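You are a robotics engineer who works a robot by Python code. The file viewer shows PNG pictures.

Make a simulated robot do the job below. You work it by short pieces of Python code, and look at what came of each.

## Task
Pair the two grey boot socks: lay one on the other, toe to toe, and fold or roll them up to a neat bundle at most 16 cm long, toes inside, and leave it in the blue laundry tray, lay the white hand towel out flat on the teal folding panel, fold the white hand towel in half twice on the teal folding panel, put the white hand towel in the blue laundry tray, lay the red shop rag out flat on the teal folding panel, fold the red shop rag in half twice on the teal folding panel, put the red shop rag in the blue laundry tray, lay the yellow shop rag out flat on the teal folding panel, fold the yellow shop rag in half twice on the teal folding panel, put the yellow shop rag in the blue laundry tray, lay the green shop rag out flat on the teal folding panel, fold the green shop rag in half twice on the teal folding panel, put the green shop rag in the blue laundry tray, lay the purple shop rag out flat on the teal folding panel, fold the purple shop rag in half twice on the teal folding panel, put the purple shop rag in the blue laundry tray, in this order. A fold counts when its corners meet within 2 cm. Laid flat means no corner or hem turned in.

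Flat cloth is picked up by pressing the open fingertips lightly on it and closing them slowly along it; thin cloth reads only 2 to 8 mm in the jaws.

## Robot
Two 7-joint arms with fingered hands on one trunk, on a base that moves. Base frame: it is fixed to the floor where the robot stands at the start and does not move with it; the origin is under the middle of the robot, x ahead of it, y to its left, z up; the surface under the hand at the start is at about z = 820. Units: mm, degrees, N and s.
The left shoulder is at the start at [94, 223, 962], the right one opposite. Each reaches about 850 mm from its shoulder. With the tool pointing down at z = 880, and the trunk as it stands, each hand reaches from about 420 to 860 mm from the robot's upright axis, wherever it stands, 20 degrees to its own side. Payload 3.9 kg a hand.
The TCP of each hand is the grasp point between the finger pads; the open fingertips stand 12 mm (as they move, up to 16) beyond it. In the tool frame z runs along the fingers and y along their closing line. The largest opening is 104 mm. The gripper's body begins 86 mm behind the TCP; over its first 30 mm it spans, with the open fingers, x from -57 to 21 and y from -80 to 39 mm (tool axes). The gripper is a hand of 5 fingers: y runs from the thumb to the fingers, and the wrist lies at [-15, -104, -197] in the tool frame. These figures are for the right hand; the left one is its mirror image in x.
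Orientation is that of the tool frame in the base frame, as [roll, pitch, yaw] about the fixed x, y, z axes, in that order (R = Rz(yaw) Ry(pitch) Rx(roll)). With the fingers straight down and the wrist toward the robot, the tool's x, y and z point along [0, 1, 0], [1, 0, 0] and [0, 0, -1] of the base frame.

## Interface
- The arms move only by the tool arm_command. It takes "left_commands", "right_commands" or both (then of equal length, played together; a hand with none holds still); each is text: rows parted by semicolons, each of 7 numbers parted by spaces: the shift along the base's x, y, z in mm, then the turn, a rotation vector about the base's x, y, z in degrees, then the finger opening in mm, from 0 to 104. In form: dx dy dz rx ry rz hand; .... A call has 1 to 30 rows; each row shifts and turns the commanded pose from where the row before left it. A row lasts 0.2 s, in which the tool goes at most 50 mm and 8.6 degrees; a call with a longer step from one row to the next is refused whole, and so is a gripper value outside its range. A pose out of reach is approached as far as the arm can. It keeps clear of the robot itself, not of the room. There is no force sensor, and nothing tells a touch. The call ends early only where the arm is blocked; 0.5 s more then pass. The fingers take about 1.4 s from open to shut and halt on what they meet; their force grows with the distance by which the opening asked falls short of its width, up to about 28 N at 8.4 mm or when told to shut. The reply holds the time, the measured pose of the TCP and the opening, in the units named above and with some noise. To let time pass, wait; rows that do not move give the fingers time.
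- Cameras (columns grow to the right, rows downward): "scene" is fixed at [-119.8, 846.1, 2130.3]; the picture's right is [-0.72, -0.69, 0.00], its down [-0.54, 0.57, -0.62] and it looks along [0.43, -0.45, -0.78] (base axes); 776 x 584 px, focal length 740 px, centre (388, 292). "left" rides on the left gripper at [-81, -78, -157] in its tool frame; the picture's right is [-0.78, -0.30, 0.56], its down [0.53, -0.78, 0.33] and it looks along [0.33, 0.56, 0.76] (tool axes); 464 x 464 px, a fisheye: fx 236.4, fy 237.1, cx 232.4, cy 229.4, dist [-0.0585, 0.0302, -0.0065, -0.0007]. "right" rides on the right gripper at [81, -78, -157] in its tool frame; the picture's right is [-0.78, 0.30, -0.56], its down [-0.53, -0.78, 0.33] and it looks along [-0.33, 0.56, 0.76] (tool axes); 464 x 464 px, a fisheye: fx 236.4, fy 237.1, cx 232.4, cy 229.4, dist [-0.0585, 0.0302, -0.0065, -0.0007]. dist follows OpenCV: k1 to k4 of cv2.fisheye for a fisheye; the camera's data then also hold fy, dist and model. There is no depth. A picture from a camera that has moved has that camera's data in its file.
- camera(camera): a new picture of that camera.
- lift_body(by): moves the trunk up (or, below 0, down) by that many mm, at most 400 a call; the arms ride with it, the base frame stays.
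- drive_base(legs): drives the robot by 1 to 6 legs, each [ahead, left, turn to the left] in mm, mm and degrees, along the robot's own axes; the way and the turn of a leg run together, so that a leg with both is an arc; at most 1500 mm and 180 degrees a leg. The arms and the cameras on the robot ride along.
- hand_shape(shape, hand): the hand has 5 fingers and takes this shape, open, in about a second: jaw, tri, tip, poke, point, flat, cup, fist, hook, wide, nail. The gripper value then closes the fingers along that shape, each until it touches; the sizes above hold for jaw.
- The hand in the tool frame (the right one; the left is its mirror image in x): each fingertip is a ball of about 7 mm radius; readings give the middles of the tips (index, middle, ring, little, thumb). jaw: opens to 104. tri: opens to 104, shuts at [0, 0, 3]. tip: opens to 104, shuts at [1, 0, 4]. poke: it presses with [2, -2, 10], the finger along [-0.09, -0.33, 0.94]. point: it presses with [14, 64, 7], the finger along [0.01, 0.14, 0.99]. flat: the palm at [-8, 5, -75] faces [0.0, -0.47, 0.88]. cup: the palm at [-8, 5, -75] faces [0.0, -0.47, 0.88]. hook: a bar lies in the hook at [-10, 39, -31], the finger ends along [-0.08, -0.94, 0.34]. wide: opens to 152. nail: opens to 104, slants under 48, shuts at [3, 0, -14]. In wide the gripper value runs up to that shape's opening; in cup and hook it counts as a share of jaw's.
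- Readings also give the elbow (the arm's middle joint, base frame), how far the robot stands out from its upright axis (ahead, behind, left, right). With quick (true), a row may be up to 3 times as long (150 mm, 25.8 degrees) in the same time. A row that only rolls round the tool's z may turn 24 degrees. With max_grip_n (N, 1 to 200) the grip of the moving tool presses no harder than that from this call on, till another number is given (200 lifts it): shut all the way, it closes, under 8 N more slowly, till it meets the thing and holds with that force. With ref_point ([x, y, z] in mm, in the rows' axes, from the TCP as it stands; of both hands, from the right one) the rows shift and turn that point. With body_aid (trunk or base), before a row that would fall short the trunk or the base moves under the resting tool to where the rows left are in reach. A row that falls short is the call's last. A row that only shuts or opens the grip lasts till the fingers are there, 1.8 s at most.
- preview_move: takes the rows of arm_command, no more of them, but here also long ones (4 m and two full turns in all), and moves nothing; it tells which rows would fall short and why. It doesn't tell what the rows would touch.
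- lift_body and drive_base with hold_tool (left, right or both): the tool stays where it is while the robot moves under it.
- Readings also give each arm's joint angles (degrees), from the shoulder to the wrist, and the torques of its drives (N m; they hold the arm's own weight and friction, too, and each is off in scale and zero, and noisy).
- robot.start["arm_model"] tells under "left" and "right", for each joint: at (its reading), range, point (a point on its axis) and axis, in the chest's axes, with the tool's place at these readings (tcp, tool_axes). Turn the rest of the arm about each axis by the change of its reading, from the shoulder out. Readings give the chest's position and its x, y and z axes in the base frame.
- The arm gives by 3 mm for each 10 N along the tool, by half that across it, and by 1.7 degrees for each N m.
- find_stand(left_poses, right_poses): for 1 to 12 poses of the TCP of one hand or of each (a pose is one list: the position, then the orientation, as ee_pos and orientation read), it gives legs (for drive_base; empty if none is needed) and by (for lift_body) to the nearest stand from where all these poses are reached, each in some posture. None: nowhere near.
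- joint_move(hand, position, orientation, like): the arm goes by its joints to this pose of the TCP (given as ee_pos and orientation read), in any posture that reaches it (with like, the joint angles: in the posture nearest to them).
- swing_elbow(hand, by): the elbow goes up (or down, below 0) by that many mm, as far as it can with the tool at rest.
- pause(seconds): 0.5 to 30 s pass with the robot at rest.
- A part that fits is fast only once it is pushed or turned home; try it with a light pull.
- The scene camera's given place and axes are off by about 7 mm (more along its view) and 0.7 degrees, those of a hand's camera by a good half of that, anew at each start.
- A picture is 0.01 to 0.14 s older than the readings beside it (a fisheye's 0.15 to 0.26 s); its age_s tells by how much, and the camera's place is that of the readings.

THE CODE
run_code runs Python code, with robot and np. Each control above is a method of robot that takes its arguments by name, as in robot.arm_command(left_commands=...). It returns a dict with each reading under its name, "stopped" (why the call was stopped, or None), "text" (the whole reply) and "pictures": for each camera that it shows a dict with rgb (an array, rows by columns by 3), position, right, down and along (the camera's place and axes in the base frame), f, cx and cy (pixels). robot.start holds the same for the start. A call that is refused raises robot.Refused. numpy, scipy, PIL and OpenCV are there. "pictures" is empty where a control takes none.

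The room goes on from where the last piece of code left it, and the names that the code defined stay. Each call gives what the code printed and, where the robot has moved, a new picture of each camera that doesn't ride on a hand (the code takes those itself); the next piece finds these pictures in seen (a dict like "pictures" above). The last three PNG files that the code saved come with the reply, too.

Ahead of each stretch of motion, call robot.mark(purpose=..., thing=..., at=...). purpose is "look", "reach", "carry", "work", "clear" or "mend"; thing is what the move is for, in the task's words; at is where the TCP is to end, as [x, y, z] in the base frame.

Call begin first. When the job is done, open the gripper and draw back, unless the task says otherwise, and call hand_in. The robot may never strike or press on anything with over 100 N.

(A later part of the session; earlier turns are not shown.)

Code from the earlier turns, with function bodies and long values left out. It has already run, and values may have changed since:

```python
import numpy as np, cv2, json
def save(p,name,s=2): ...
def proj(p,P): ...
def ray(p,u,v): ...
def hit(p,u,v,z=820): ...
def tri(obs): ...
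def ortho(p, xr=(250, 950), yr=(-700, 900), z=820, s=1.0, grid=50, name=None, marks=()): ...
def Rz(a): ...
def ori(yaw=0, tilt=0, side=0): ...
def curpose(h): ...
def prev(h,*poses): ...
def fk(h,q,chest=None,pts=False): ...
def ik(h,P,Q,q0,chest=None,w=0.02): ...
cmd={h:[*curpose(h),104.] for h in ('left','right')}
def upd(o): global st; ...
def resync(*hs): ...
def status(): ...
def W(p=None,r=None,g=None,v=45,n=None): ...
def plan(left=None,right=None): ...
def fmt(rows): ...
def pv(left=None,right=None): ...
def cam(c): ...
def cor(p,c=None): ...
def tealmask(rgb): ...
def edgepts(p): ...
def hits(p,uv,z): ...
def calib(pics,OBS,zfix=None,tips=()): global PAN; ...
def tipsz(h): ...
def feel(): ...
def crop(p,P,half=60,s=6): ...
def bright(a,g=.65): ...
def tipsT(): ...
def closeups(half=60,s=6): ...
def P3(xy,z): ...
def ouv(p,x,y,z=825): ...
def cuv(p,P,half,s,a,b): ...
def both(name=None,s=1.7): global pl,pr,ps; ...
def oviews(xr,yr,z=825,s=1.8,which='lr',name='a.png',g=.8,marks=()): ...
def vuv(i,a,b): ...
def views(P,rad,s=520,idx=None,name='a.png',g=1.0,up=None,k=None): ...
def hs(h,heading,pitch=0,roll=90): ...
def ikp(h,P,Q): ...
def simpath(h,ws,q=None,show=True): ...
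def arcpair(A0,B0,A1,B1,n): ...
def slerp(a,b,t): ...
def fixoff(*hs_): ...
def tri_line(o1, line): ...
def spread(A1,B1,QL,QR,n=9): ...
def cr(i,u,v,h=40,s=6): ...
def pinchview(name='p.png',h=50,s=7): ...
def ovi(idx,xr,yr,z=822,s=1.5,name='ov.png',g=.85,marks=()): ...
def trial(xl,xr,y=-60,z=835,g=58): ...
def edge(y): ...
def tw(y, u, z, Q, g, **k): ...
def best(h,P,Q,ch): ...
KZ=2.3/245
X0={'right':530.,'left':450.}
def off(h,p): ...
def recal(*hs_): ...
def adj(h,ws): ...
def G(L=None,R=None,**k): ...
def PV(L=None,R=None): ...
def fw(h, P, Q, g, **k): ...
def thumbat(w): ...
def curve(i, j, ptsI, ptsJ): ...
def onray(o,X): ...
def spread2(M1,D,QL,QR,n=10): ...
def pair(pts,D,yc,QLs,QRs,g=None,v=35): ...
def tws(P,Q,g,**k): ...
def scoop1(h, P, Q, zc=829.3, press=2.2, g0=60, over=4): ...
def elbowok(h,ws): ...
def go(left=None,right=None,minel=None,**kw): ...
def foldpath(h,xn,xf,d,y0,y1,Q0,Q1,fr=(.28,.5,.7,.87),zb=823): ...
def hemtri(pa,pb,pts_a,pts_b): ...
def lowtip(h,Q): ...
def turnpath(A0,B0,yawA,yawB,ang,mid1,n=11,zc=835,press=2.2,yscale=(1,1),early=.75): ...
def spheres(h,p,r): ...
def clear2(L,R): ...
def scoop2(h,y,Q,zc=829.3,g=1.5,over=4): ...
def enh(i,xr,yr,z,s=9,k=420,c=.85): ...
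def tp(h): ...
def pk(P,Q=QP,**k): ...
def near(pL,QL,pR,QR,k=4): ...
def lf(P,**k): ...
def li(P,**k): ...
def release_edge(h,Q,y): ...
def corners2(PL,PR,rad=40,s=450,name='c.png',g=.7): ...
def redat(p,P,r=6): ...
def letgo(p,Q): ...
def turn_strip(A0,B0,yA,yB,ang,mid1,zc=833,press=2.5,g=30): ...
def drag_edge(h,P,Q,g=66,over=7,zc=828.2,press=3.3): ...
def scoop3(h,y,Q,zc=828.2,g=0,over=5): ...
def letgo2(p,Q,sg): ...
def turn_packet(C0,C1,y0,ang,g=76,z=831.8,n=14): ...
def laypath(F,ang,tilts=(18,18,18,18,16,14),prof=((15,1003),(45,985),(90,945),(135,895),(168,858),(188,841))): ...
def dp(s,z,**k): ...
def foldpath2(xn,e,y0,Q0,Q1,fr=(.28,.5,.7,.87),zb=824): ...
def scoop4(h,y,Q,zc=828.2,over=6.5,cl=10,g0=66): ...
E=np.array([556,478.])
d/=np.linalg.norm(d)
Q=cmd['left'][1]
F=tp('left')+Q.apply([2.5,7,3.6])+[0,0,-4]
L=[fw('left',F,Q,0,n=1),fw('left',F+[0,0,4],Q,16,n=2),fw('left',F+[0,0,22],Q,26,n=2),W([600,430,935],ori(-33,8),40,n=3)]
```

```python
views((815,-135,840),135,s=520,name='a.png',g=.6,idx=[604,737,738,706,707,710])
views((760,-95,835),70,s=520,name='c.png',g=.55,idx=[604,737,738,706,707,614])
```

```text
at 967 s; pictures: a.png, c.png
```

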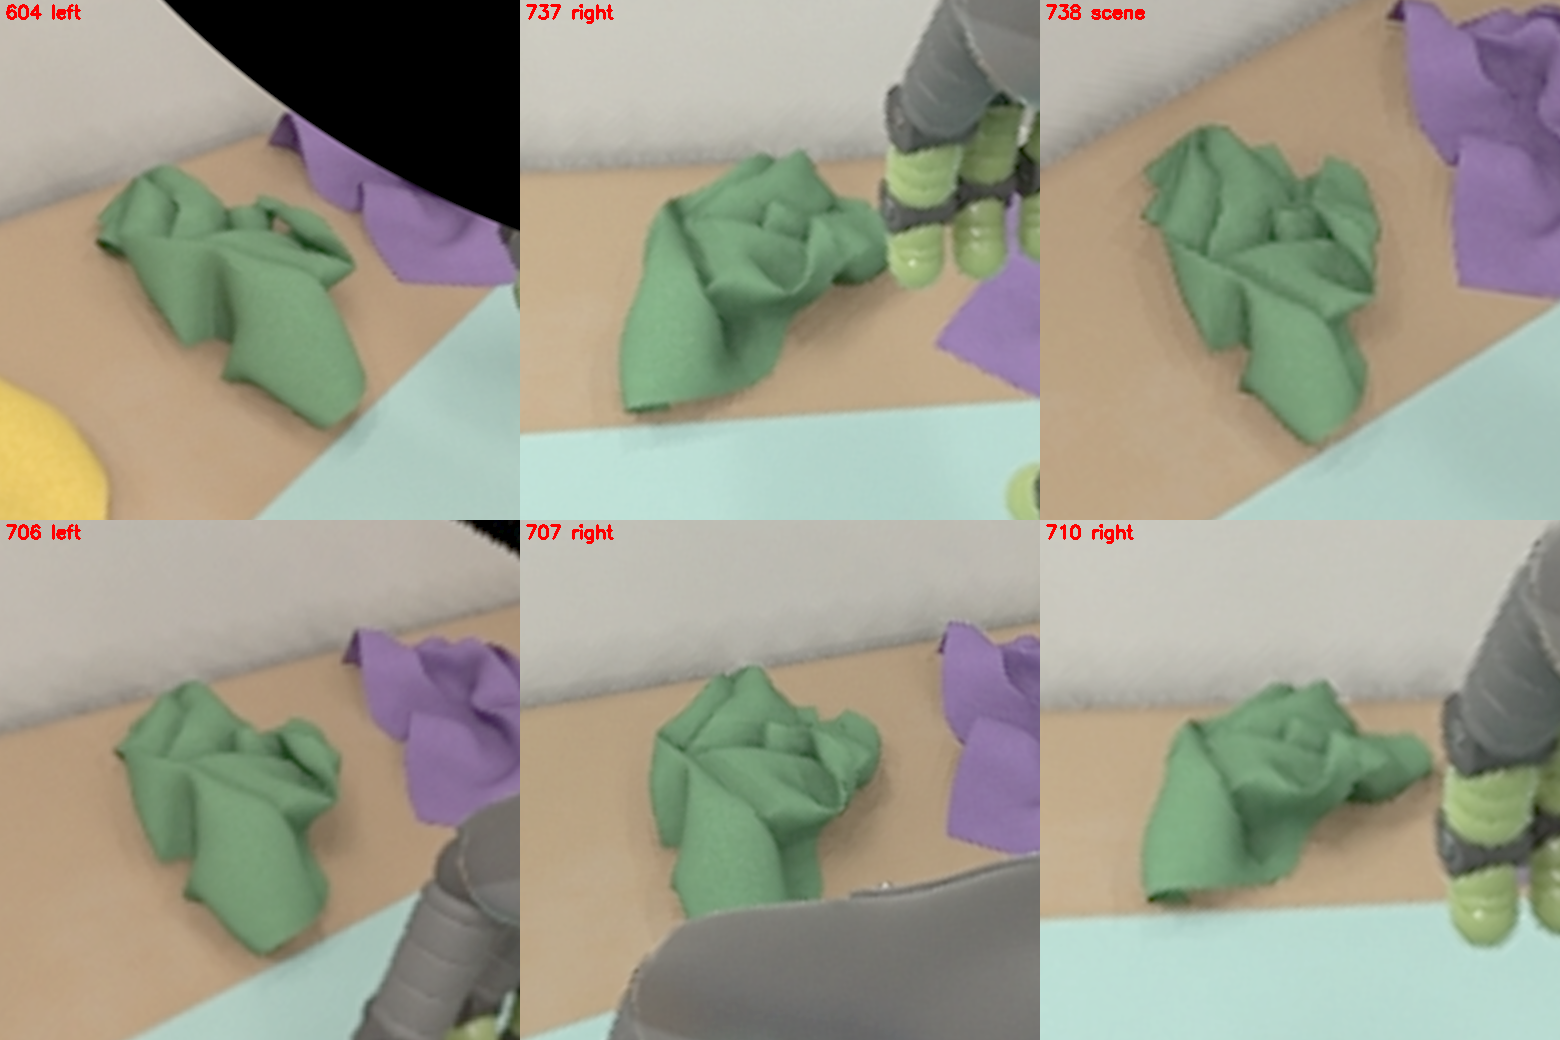

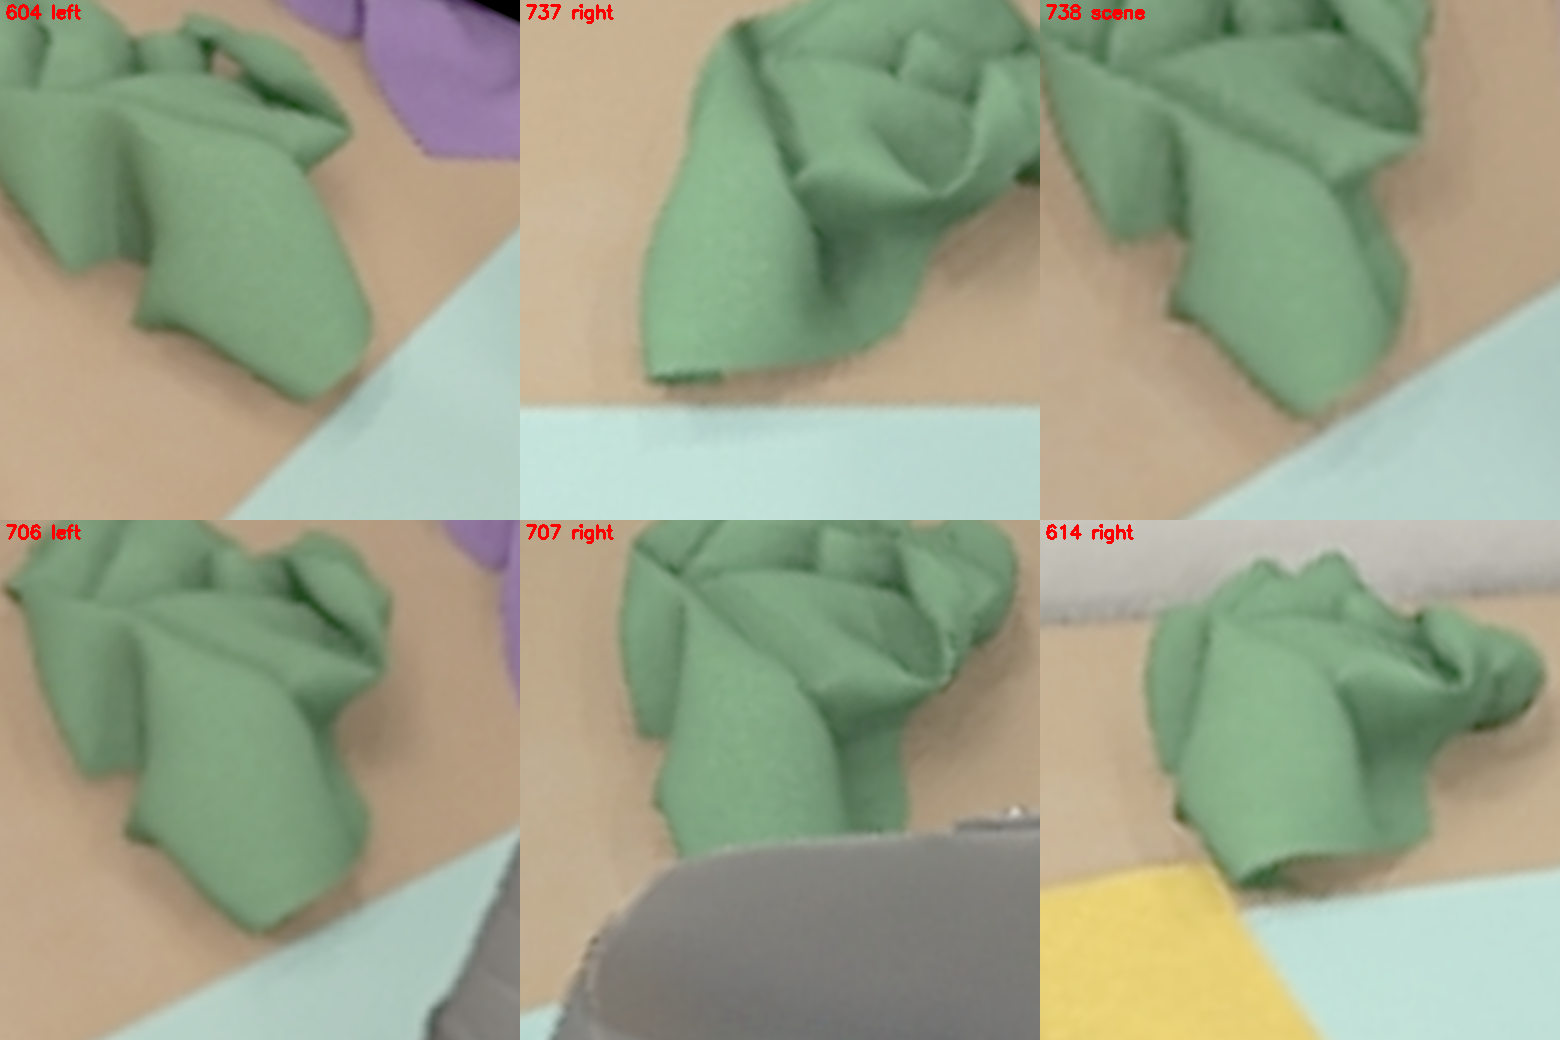

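```python
print(tri([vuv(604,310,402),vuv(737,648,380),vuv(738,1305,417),vuv(706,262,935),vuv(614,1237,885)]))
curve(614,604,[(1270,862),(1300,853),(1350,850),(1400,850),(1430,835)],[(310,402),(340,383),(362,362),(373,330),(365,290)])
robot.mark(purpose='reach',thing='green shop rag',at=[703,-88,835])
Qg=ori(2,-7)
R=[fw('right',[700,-110,905],ori(5,2),58,v=30),fw('right',[738,-86,868],Qg,60,v=30)]
L=[W([600,320,945],ori(-25,6),46,v=45),W([600,170,935],ori(-20,5),56,v=45)]
print(PV(L,R),clear2(L,R))
G(L,R,quiet=True);both('b.png');recal();print(tipsz('right').round(1))
views((755,-90,835),70,s=520,name='c.png',g=.55)
```

```text
(array([720.6, -64.6, 825.3]), [1.2, 1.1, 0.6, 2.1, 0.9])
(1270, 862) [348. 375.] (array([716.8, -72.5, 832.3]), [0.0, 0.0])
(1300, 853) [364. 355.] (array([717.3, -80.4, 833.7]), [0.0, 0.0])
(1350, 850) [373. 330.] (array([723.5, -96. , 830.1]), [0.1, 0.1])
(1400, 850) [368. 303.] (array([ 735.3, -115. ,  823. ]), [0.1, 0.1])
(1430, 835) [365. 290.] (array([ 741.5, -125.3,  821.7]), [2.1, 2.1])
left maxerr 0 min elbow z 1145 min wrist z 1120 q [97, 34, -99, 92, 61, -52, 51] elbow [315.0, 469.0, 1156.0] wrist [491.0, 226.0, 1120.0]
right maxerr 0 min elbow z 1082 min wrist z 1085 q [83, 17, -75, 44, 61, -63, 27] elbow [342.0, -218.0, 1087.0] wrist [623.0, -103.0, 1085.0]
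every row is in reach (138, 7)
[[ 738.   -76.2  870. ]
 [ 738.4  -93.3  870.4]
 [ 740.  -110.6  874. ]
 [ 744.6 -124.3  885.1]
 [ 665.6  -85.5  879.8]]
at 969 s; pictures: scene, b.png, c.png
```

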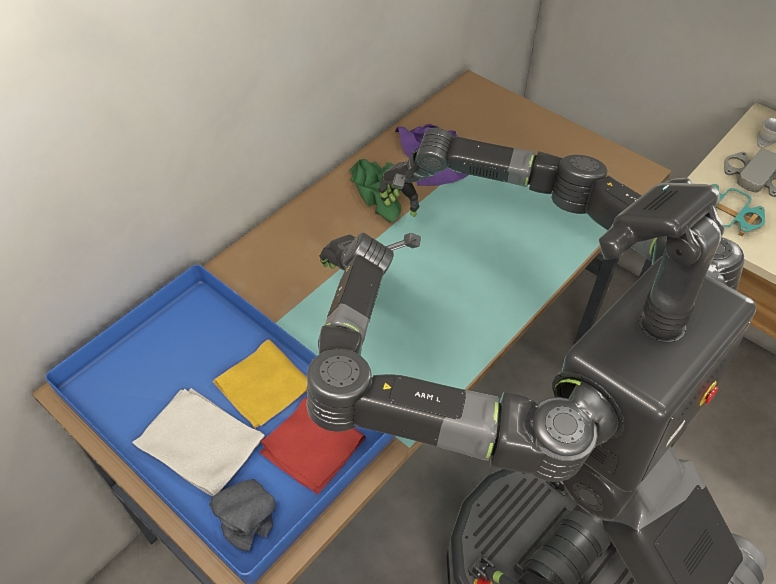

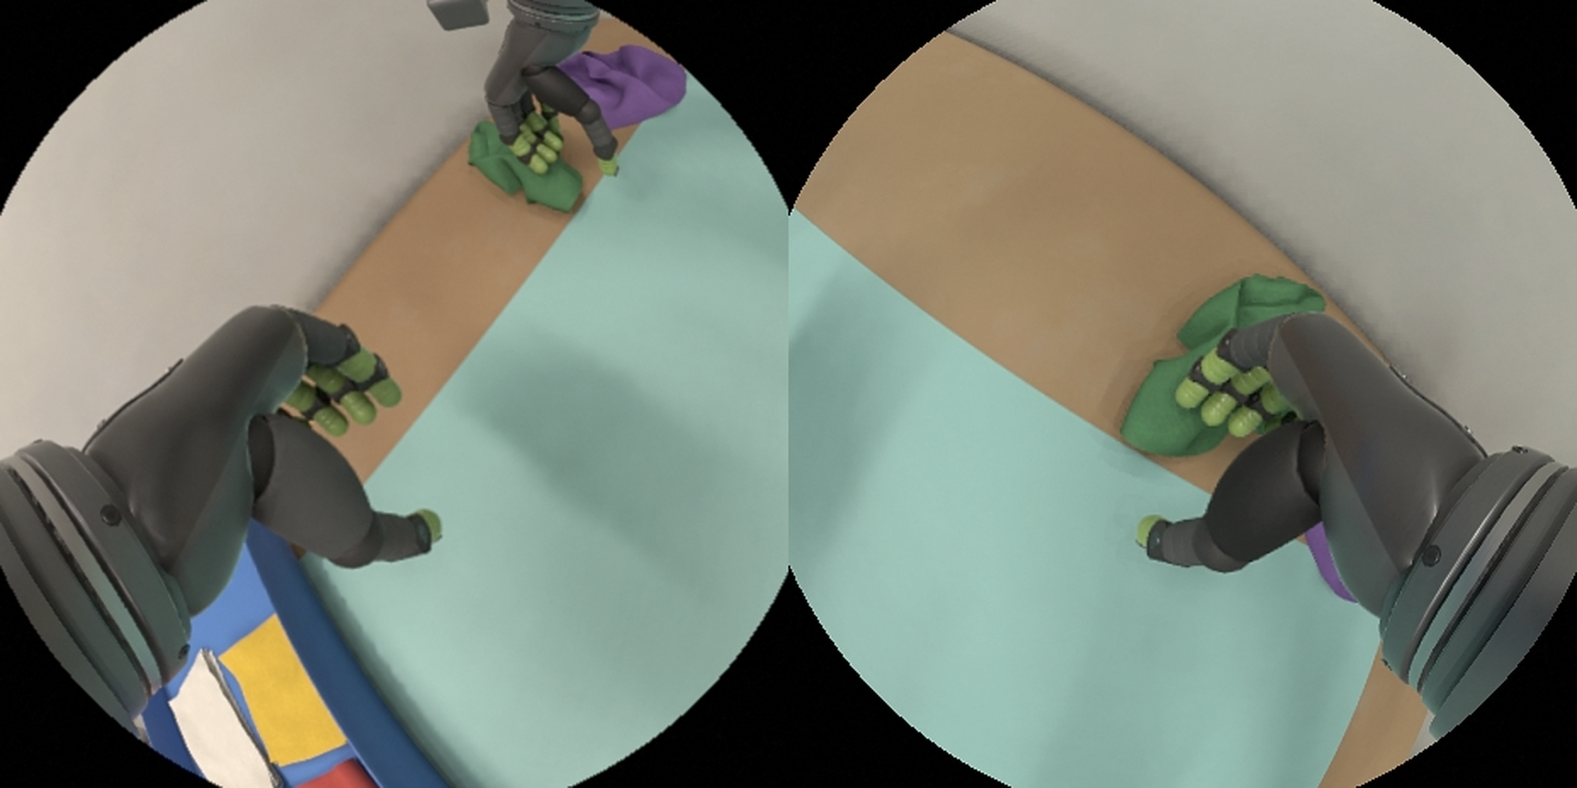

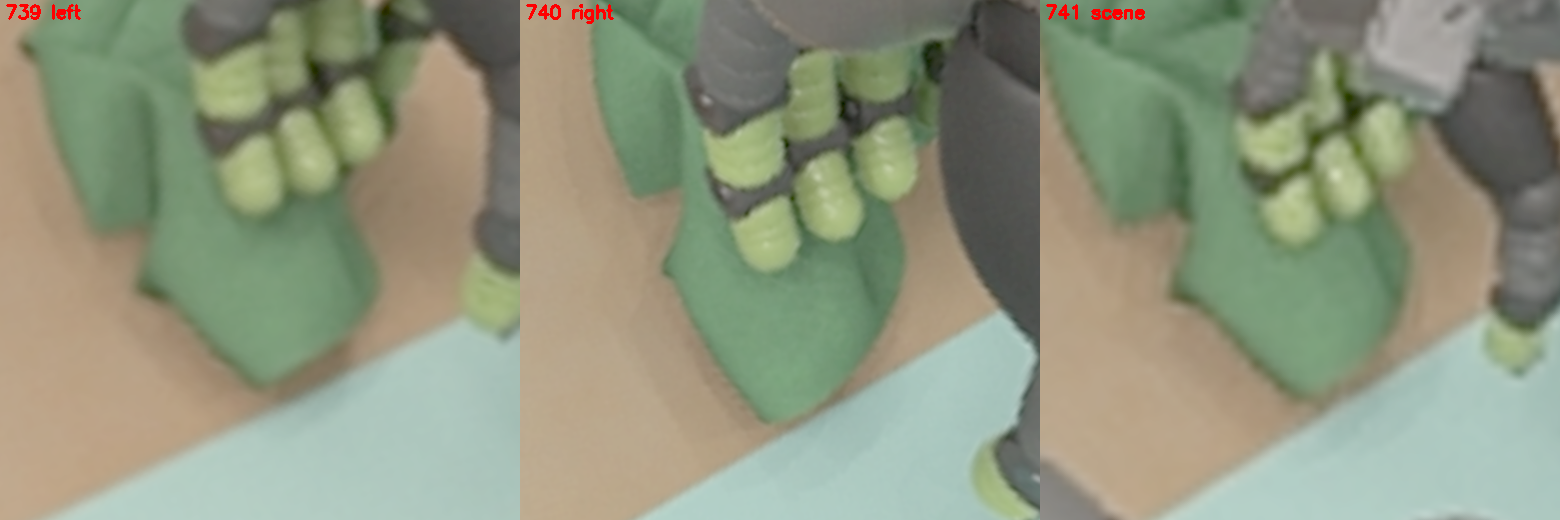

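```python
robot.mark(purpose='work',thing='green shop rag',at=[470,-80,834])
Qg=ori(22,-7);zc=825.6
R=[fw('right',[746,-105,846],Qg,60,n=2),fw('right',[746,-105,825.2],Qg,60,n=3),W(n=1),
   fw('right',[700,-92,zc],ori(20,-7),60,v=18),fw('right',[610,-76,zc],ori(14,-7),60,v=24),fw('right',[510,-80,zc],ori(6,-7),60,v=24)]
print(PV(None,R),clear2([W()],R))
G(None,R,quiet=True);both('b.png');feel()
oviews((440,960),(-300,120),z=826,s=1.2,which='lrs',name='c.png',g=.65)
```

```text
right maxerr 0 min elbow z 1032 min wrist z 1038 q [65, 46, -74, 112, 44, -76, 59] elbow [241.0, -365.0, 1032.0] wrist [396.0, -105.0, 1038.0]
every row is in reach (111, 14)
left cmdz 933.0 z 934.5 tips [926.5 926.3 930.1 943.  921.2] gap 55.1 tq [16.98, -0.99, 7.57, -0.47, -0.53, 0.6, 0.03]
right cmdz 829.1 z 836.2 tips [821.4 823.  825.4 836.6 829.8] gap 58.4 tq [7.39, 2.82, 3.73, 1.15, 0.81, -0.6, -0.15]
at 973 s; pictures: scene, b.png, c.png
```

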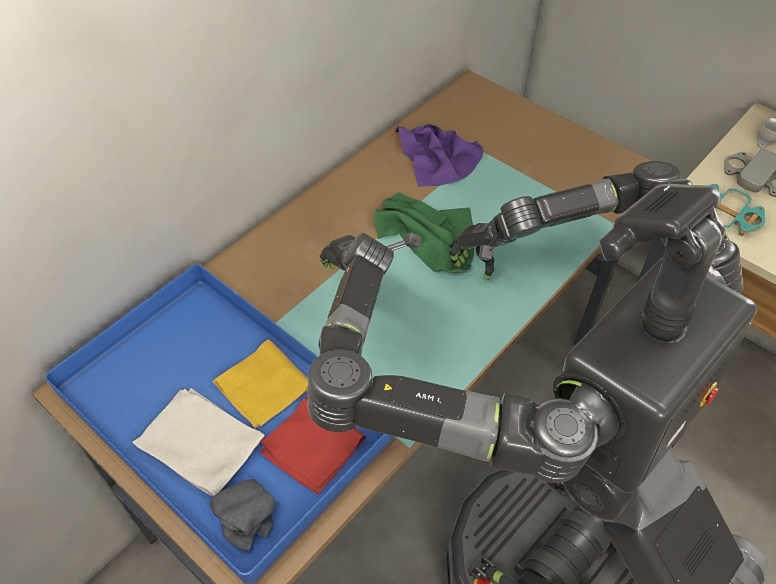

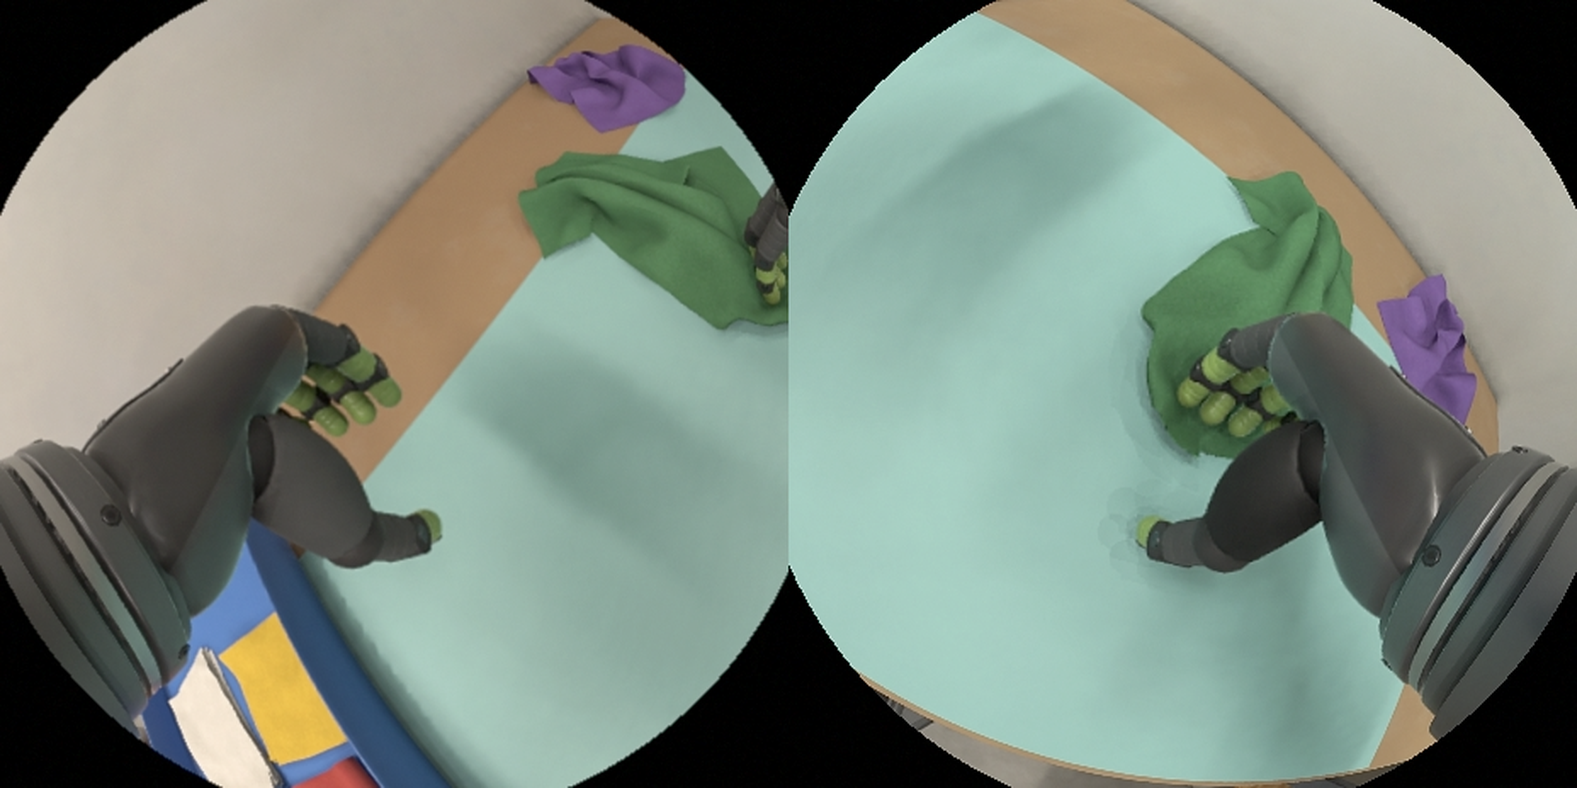

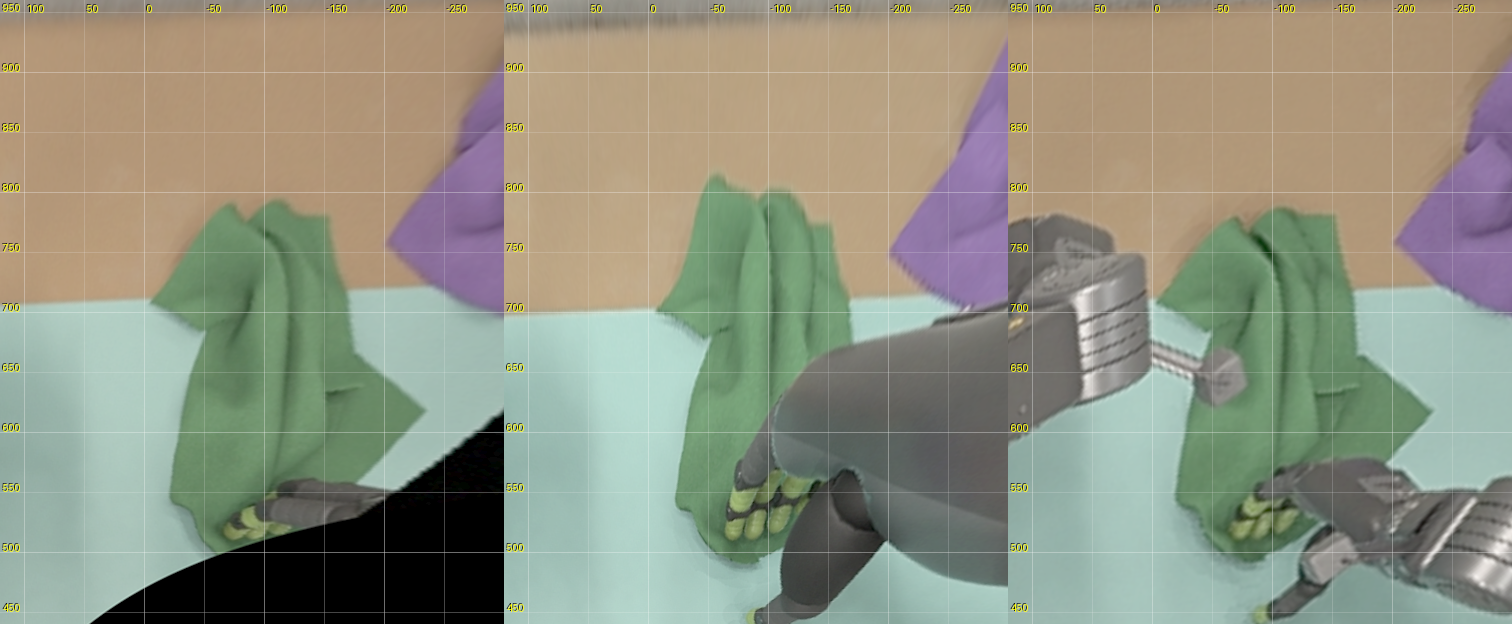

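```python
X0['right']+=-3/KZ*(-1) if False else 0
print(KZ,X0)
zc=828.4
R=[fw('right',[492,-35,zc],ori(2,-7),60,v=24),fw('right',[492,60,zc],ori(-6,-7),60,v=28),fw('right',[505,155,zc],ori(-12,-7),60,v=28),fw('right',[520,240,zc],ori(-14,-7),60,v=28)]
L=[W([570,260,965],ori(-22,8),56,v=60),W([520,380,985],ori(-22,10),56,v=50),W([470,450,985],ori(-22,12),56,v=50),W(n=1)]
for w in L[:2]: w['v']=48
robot.mark(purpose='work',thing='green shop rag',at=[484,250,834])
print(PV(L,R),clear2(L,R))
```

```text
0.009387755102040816 {'right': np.float64(960.806577489836), 'left': np.float64(752.3913043478202)}
left maxerr 0 min elbow z 1145 min wrist z 1128 q [104, 88, -99, 114, 87, -43, 6] elbow [62.0, 632.0, 1145.0] wrist [343.0, 518.0, 1154.0]
right maxerr 0 min elbow z 1009 min wrist z 1039 q [72, -16, -81, 63, 34, -93, 89] elbow [316.0, -34.0, 1030.0] wrist [404.0, 256.0, 1041.0]
every row is in reach (58, 14)
at 973 s; pictures: scene
```

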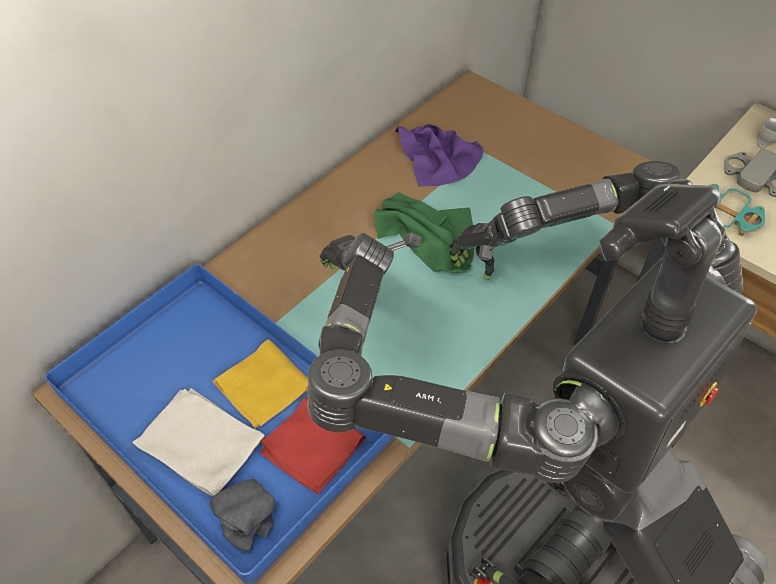

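```python
G(L,R,quiet=True);both('b.png');feel()
oviews((280,800),(-220,340),z=826,s=1.0,which='lrs',name='c.png',g=.65)
```

```text
left cmdz 982.3 z 981.8 tips [978.1 977.9 981.8 994.7 964.1] gap 55.2 tq [7.33, -1.8, 6.94, 0.12, -0.1, 1.14, 0.03]
right cmdz 832.0 z 836.9 tips [821.3 821.3 825.8 837.  831. ] gap 58.5 tq [11.46, -1.6, 5.11, 1.31, -0.01, 0.2, -0.03]
at 978 s; pictures: scene, b.png, c.png
```

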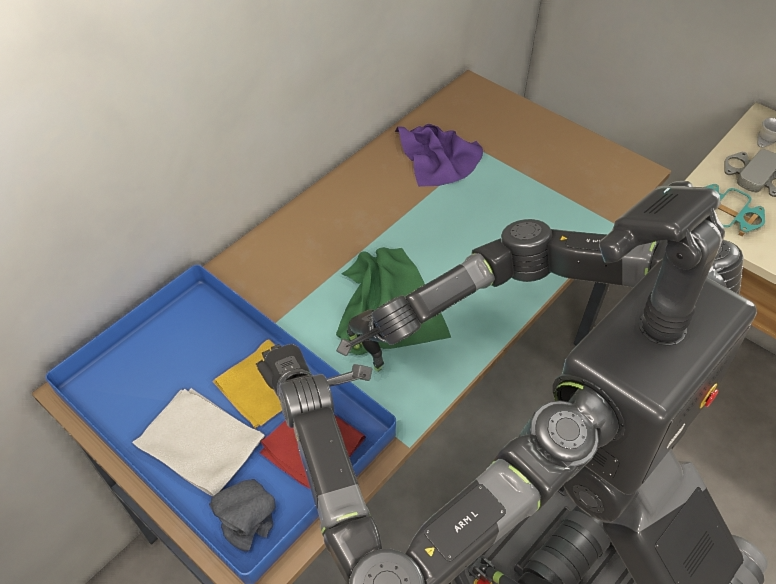

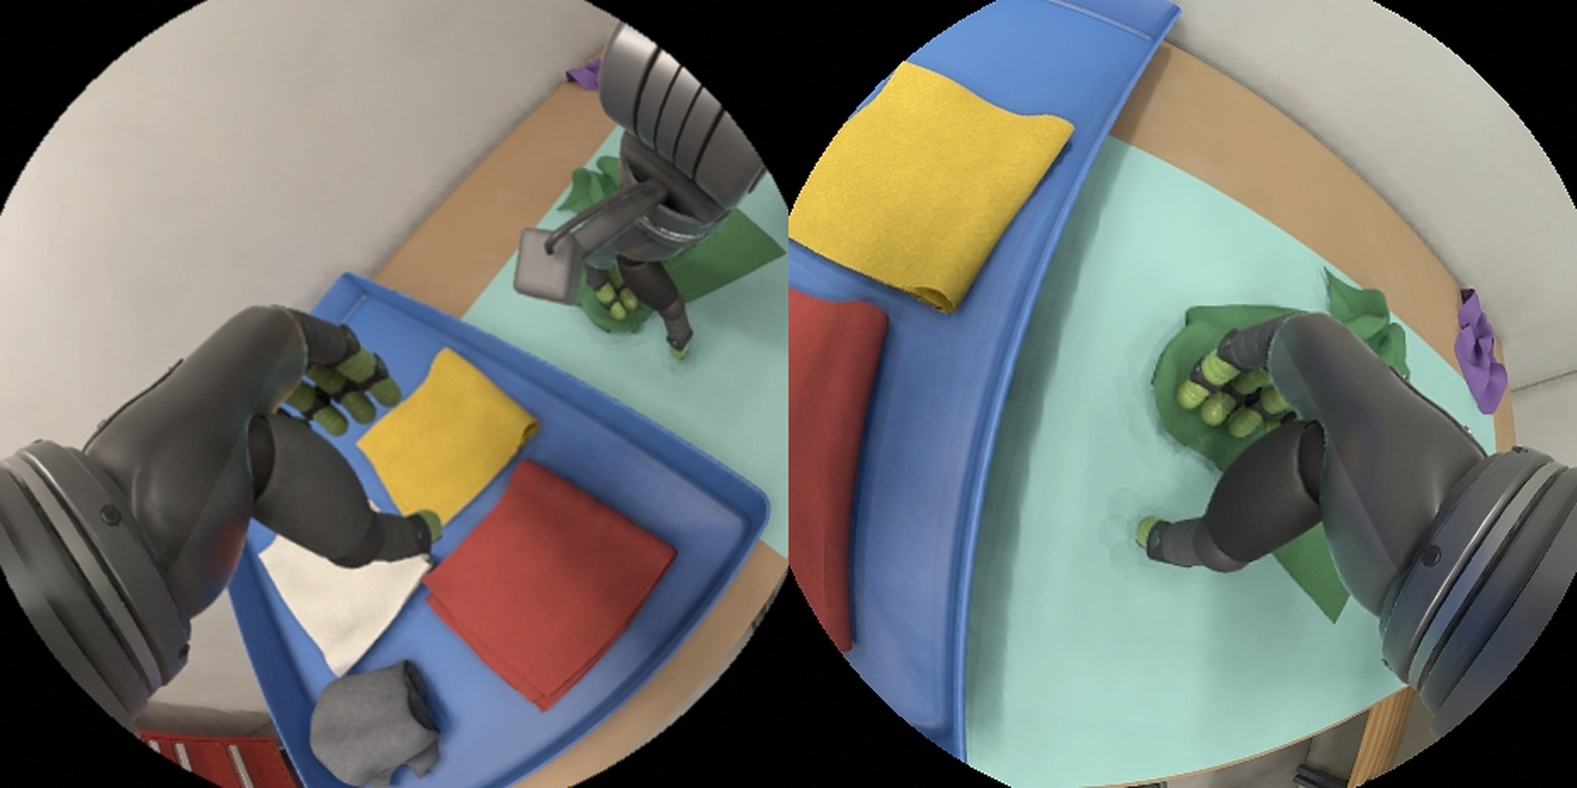

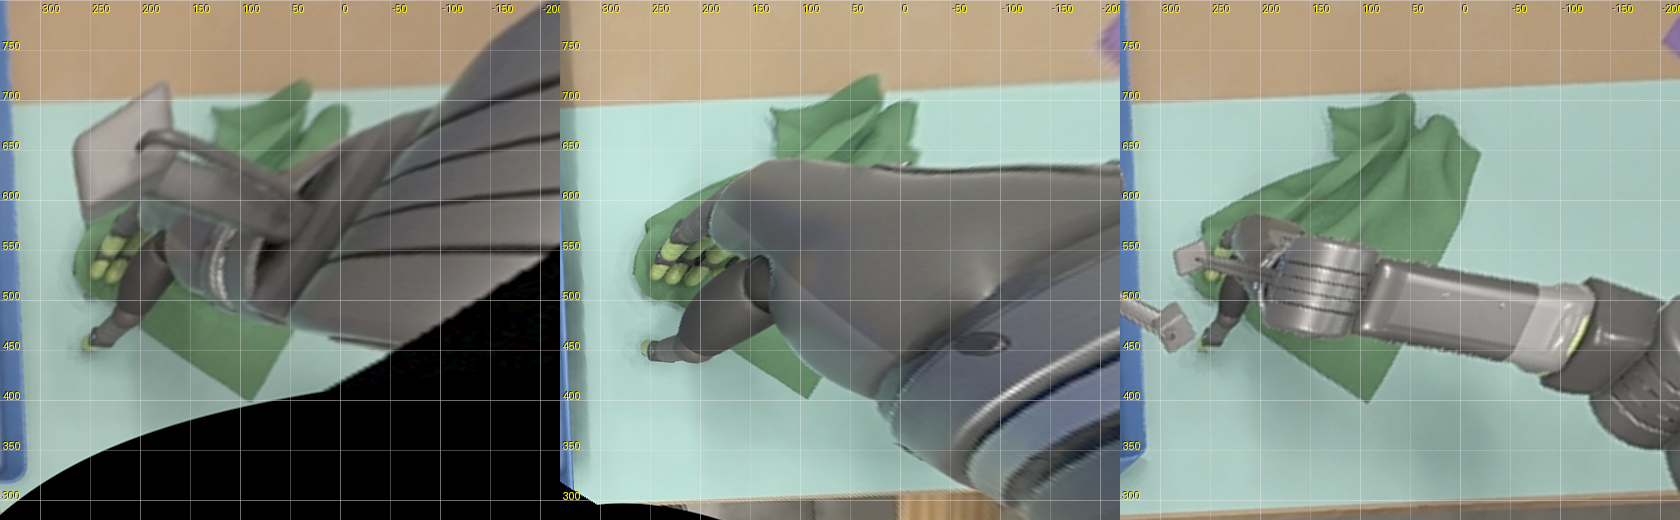

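```python
robot.mark(purpose='reach',thing='green shop rag',at=[620,-22,834])
QB=ori(58,-6)
R=[fw('right',[520,238,850],ori(-12,-6),60,n=2),fw('right',[575,130,895],ori(20,-4),60,v=40),fw('right',[630,25,880],ori(50,-6),60,v=40),fw('right',[640,8,858],QB,60,n=2)]
L=[W(n=1),W([460,390,975],ori(-18,8),56,v=40),W([440,300,950],ori(-12,4),58,v=40),W(n=1)]
print(PV(L,R),clear2(L,R))
G(L,R,quiet=True);both('b.png');recal()
oviews((360,760),(-120,320),z=824,s=1.2,which='lrs',name='c.png',g=.6,marks=[tuple(x) for x in tipsz('right')[:2,:2]])
views((645,0,826),55,s=520,name='a.png',g=.55)
```

```text
left maxerr 0 min elbow z 1144 min wrist z 1137 q [99, 67, -97, 131, 55, -64, 61] elbow [177.0, 602.0, 1153.0] wrist [328.0, 339.0, 1137.0]
right maxerr 0 min elbow z 1053 min wrist z 1050 q [77, 23, -72, 60, 85, -64, -27] elbow [325.0, -251.0, 1065.0] wrist [587.0, -100.0, 1069.0]
every row is in reach (58, 0)
at 981 s; pictures: scene, b.png, c.png, a.png
```

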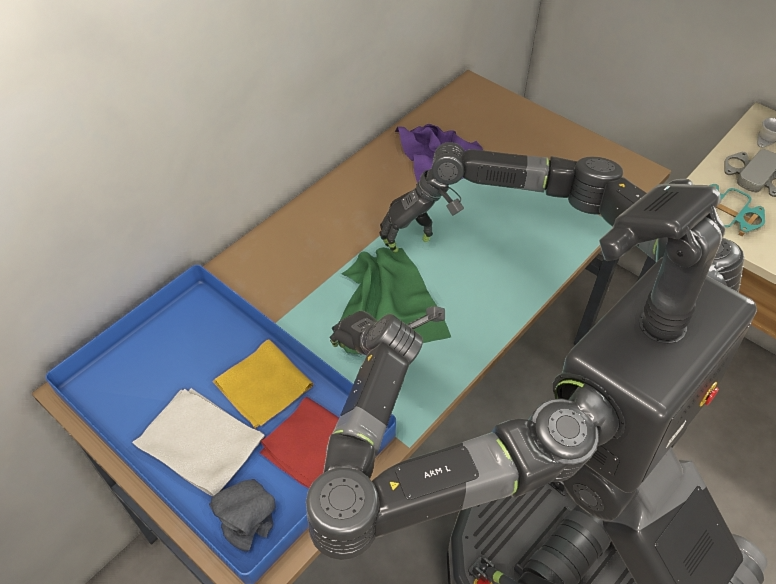

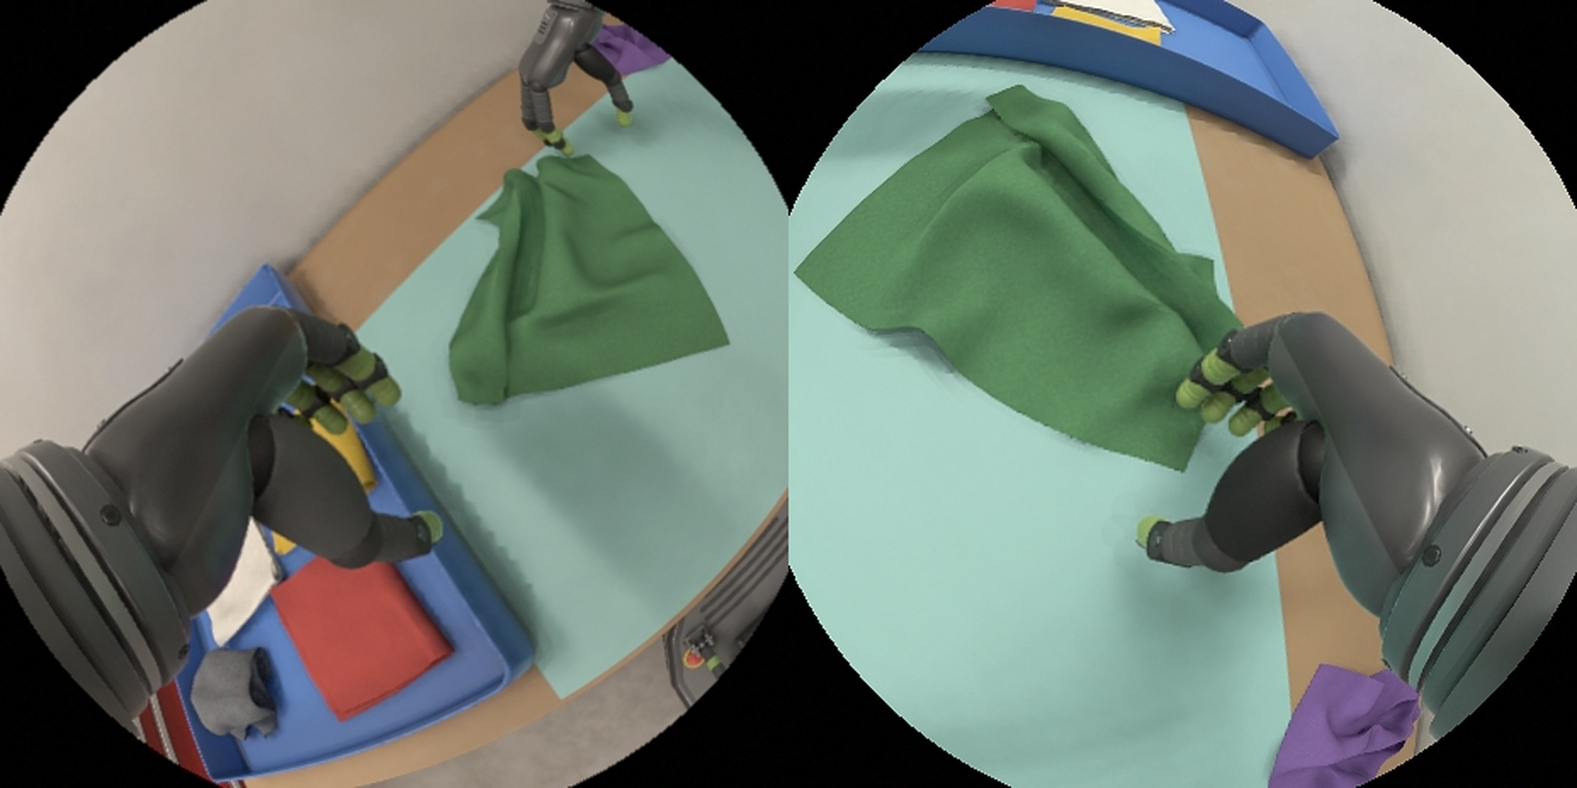

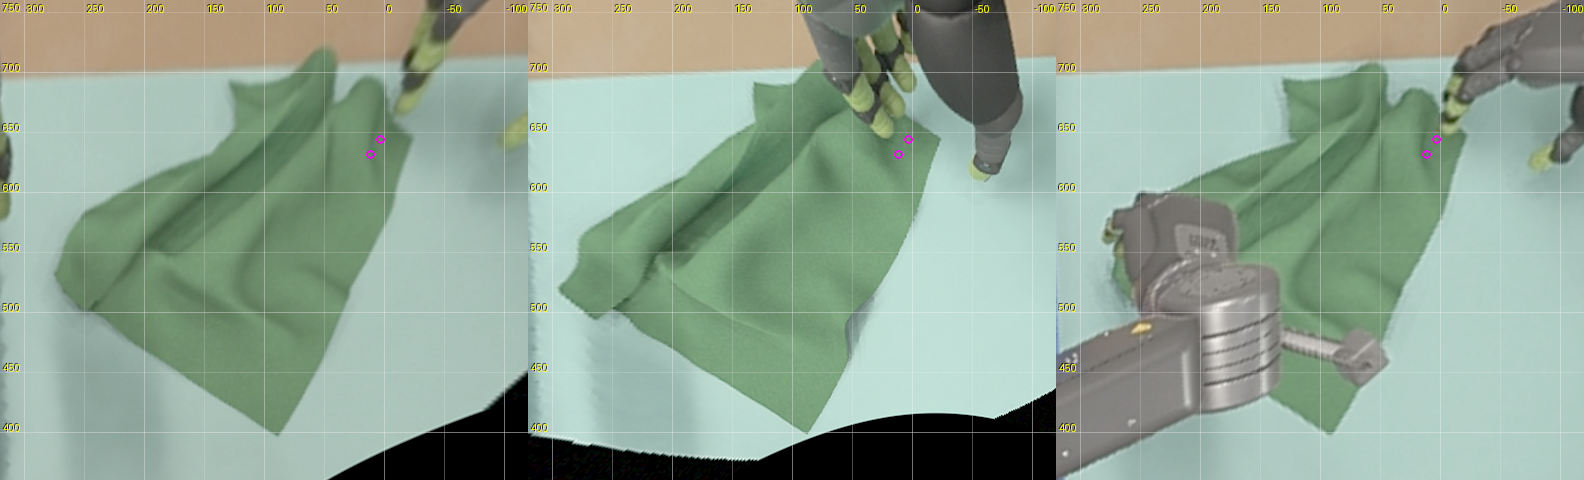

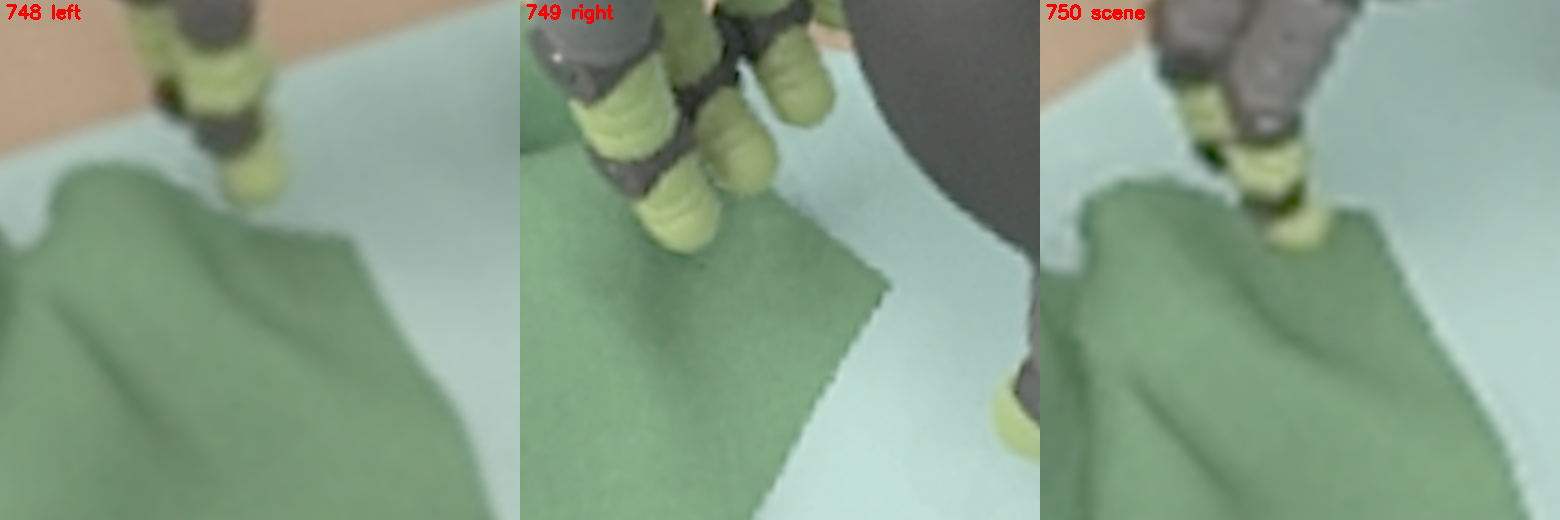

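```python
robot.mark(purpose='work',thing='green shop rag',at=[394,-167,834])
zc=825.8;C2=np.array([398,90.])
R=[fw('right',[634,5,838],QB,60,n=2),fw('right',[634,5,825.4],QB,60,n=2),W(n=1)]
for t in (.2,.4,.6,.8,1):
    a=np.radians(-19.8-63*t);r=251+11*min(1,t*2)
    R.append(fw('right',[*(C2+r*np.array([np.cos(a),np.sin(a)])),zc],ori(58-60*t,-6.5),60,n=2 if t>.2 else 3))
L=[W(n=1)]*4+[W([430,260,940],ori(-10,2),60,n=2),W([415,205,925],ori(-8,0),60,n=2),W([405,150,905],ori(-7,-2),60,n=2),fw('left',[430,90,875],ori(-6,-6),60,n=2)]
print(PV(L,R),clear2(L,R))
G(L,R,quiet=True);both('b.png');feel()
oviews((330,780),(-240,260),z=824,s=1.05,which='lrs',name='c.png',g=.6)
```

```text
left maxerr 0 min elbow z 1130 min wrist z 1087 q [91, 23, -99, 121, 52, -85, 97] elbow [341.0, 413.0, 1130.0] wrist [312.0, 115.0, 1087.0]
right maxerr 0 min elbow z 1053 min wrist z 1037 q [59, 67, -75, 129, 41, -73, 69] elbow [151.0, -433.0, 1067.0] wrist [313.0, -178.0, 1037.0]
every row is in reach (56, 15)
left cmdz 879.9 z 882.5 tips [868.1 868.  871.8 883.  875.7] gap 58.8 tq [14.43, 0.37, 6.54, 0.96, -0.73, 0.01, -0.01]
right cmdz 829.0 z 835.7 tips [820.9 820.8 825.3 836.4 829. ] gap 58.4 tq [3.72, 4.89, 2.34, 0.92, 1.11, -0.66, -0.08]
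at 986 s; pictures: scene, b.png, c.png
```

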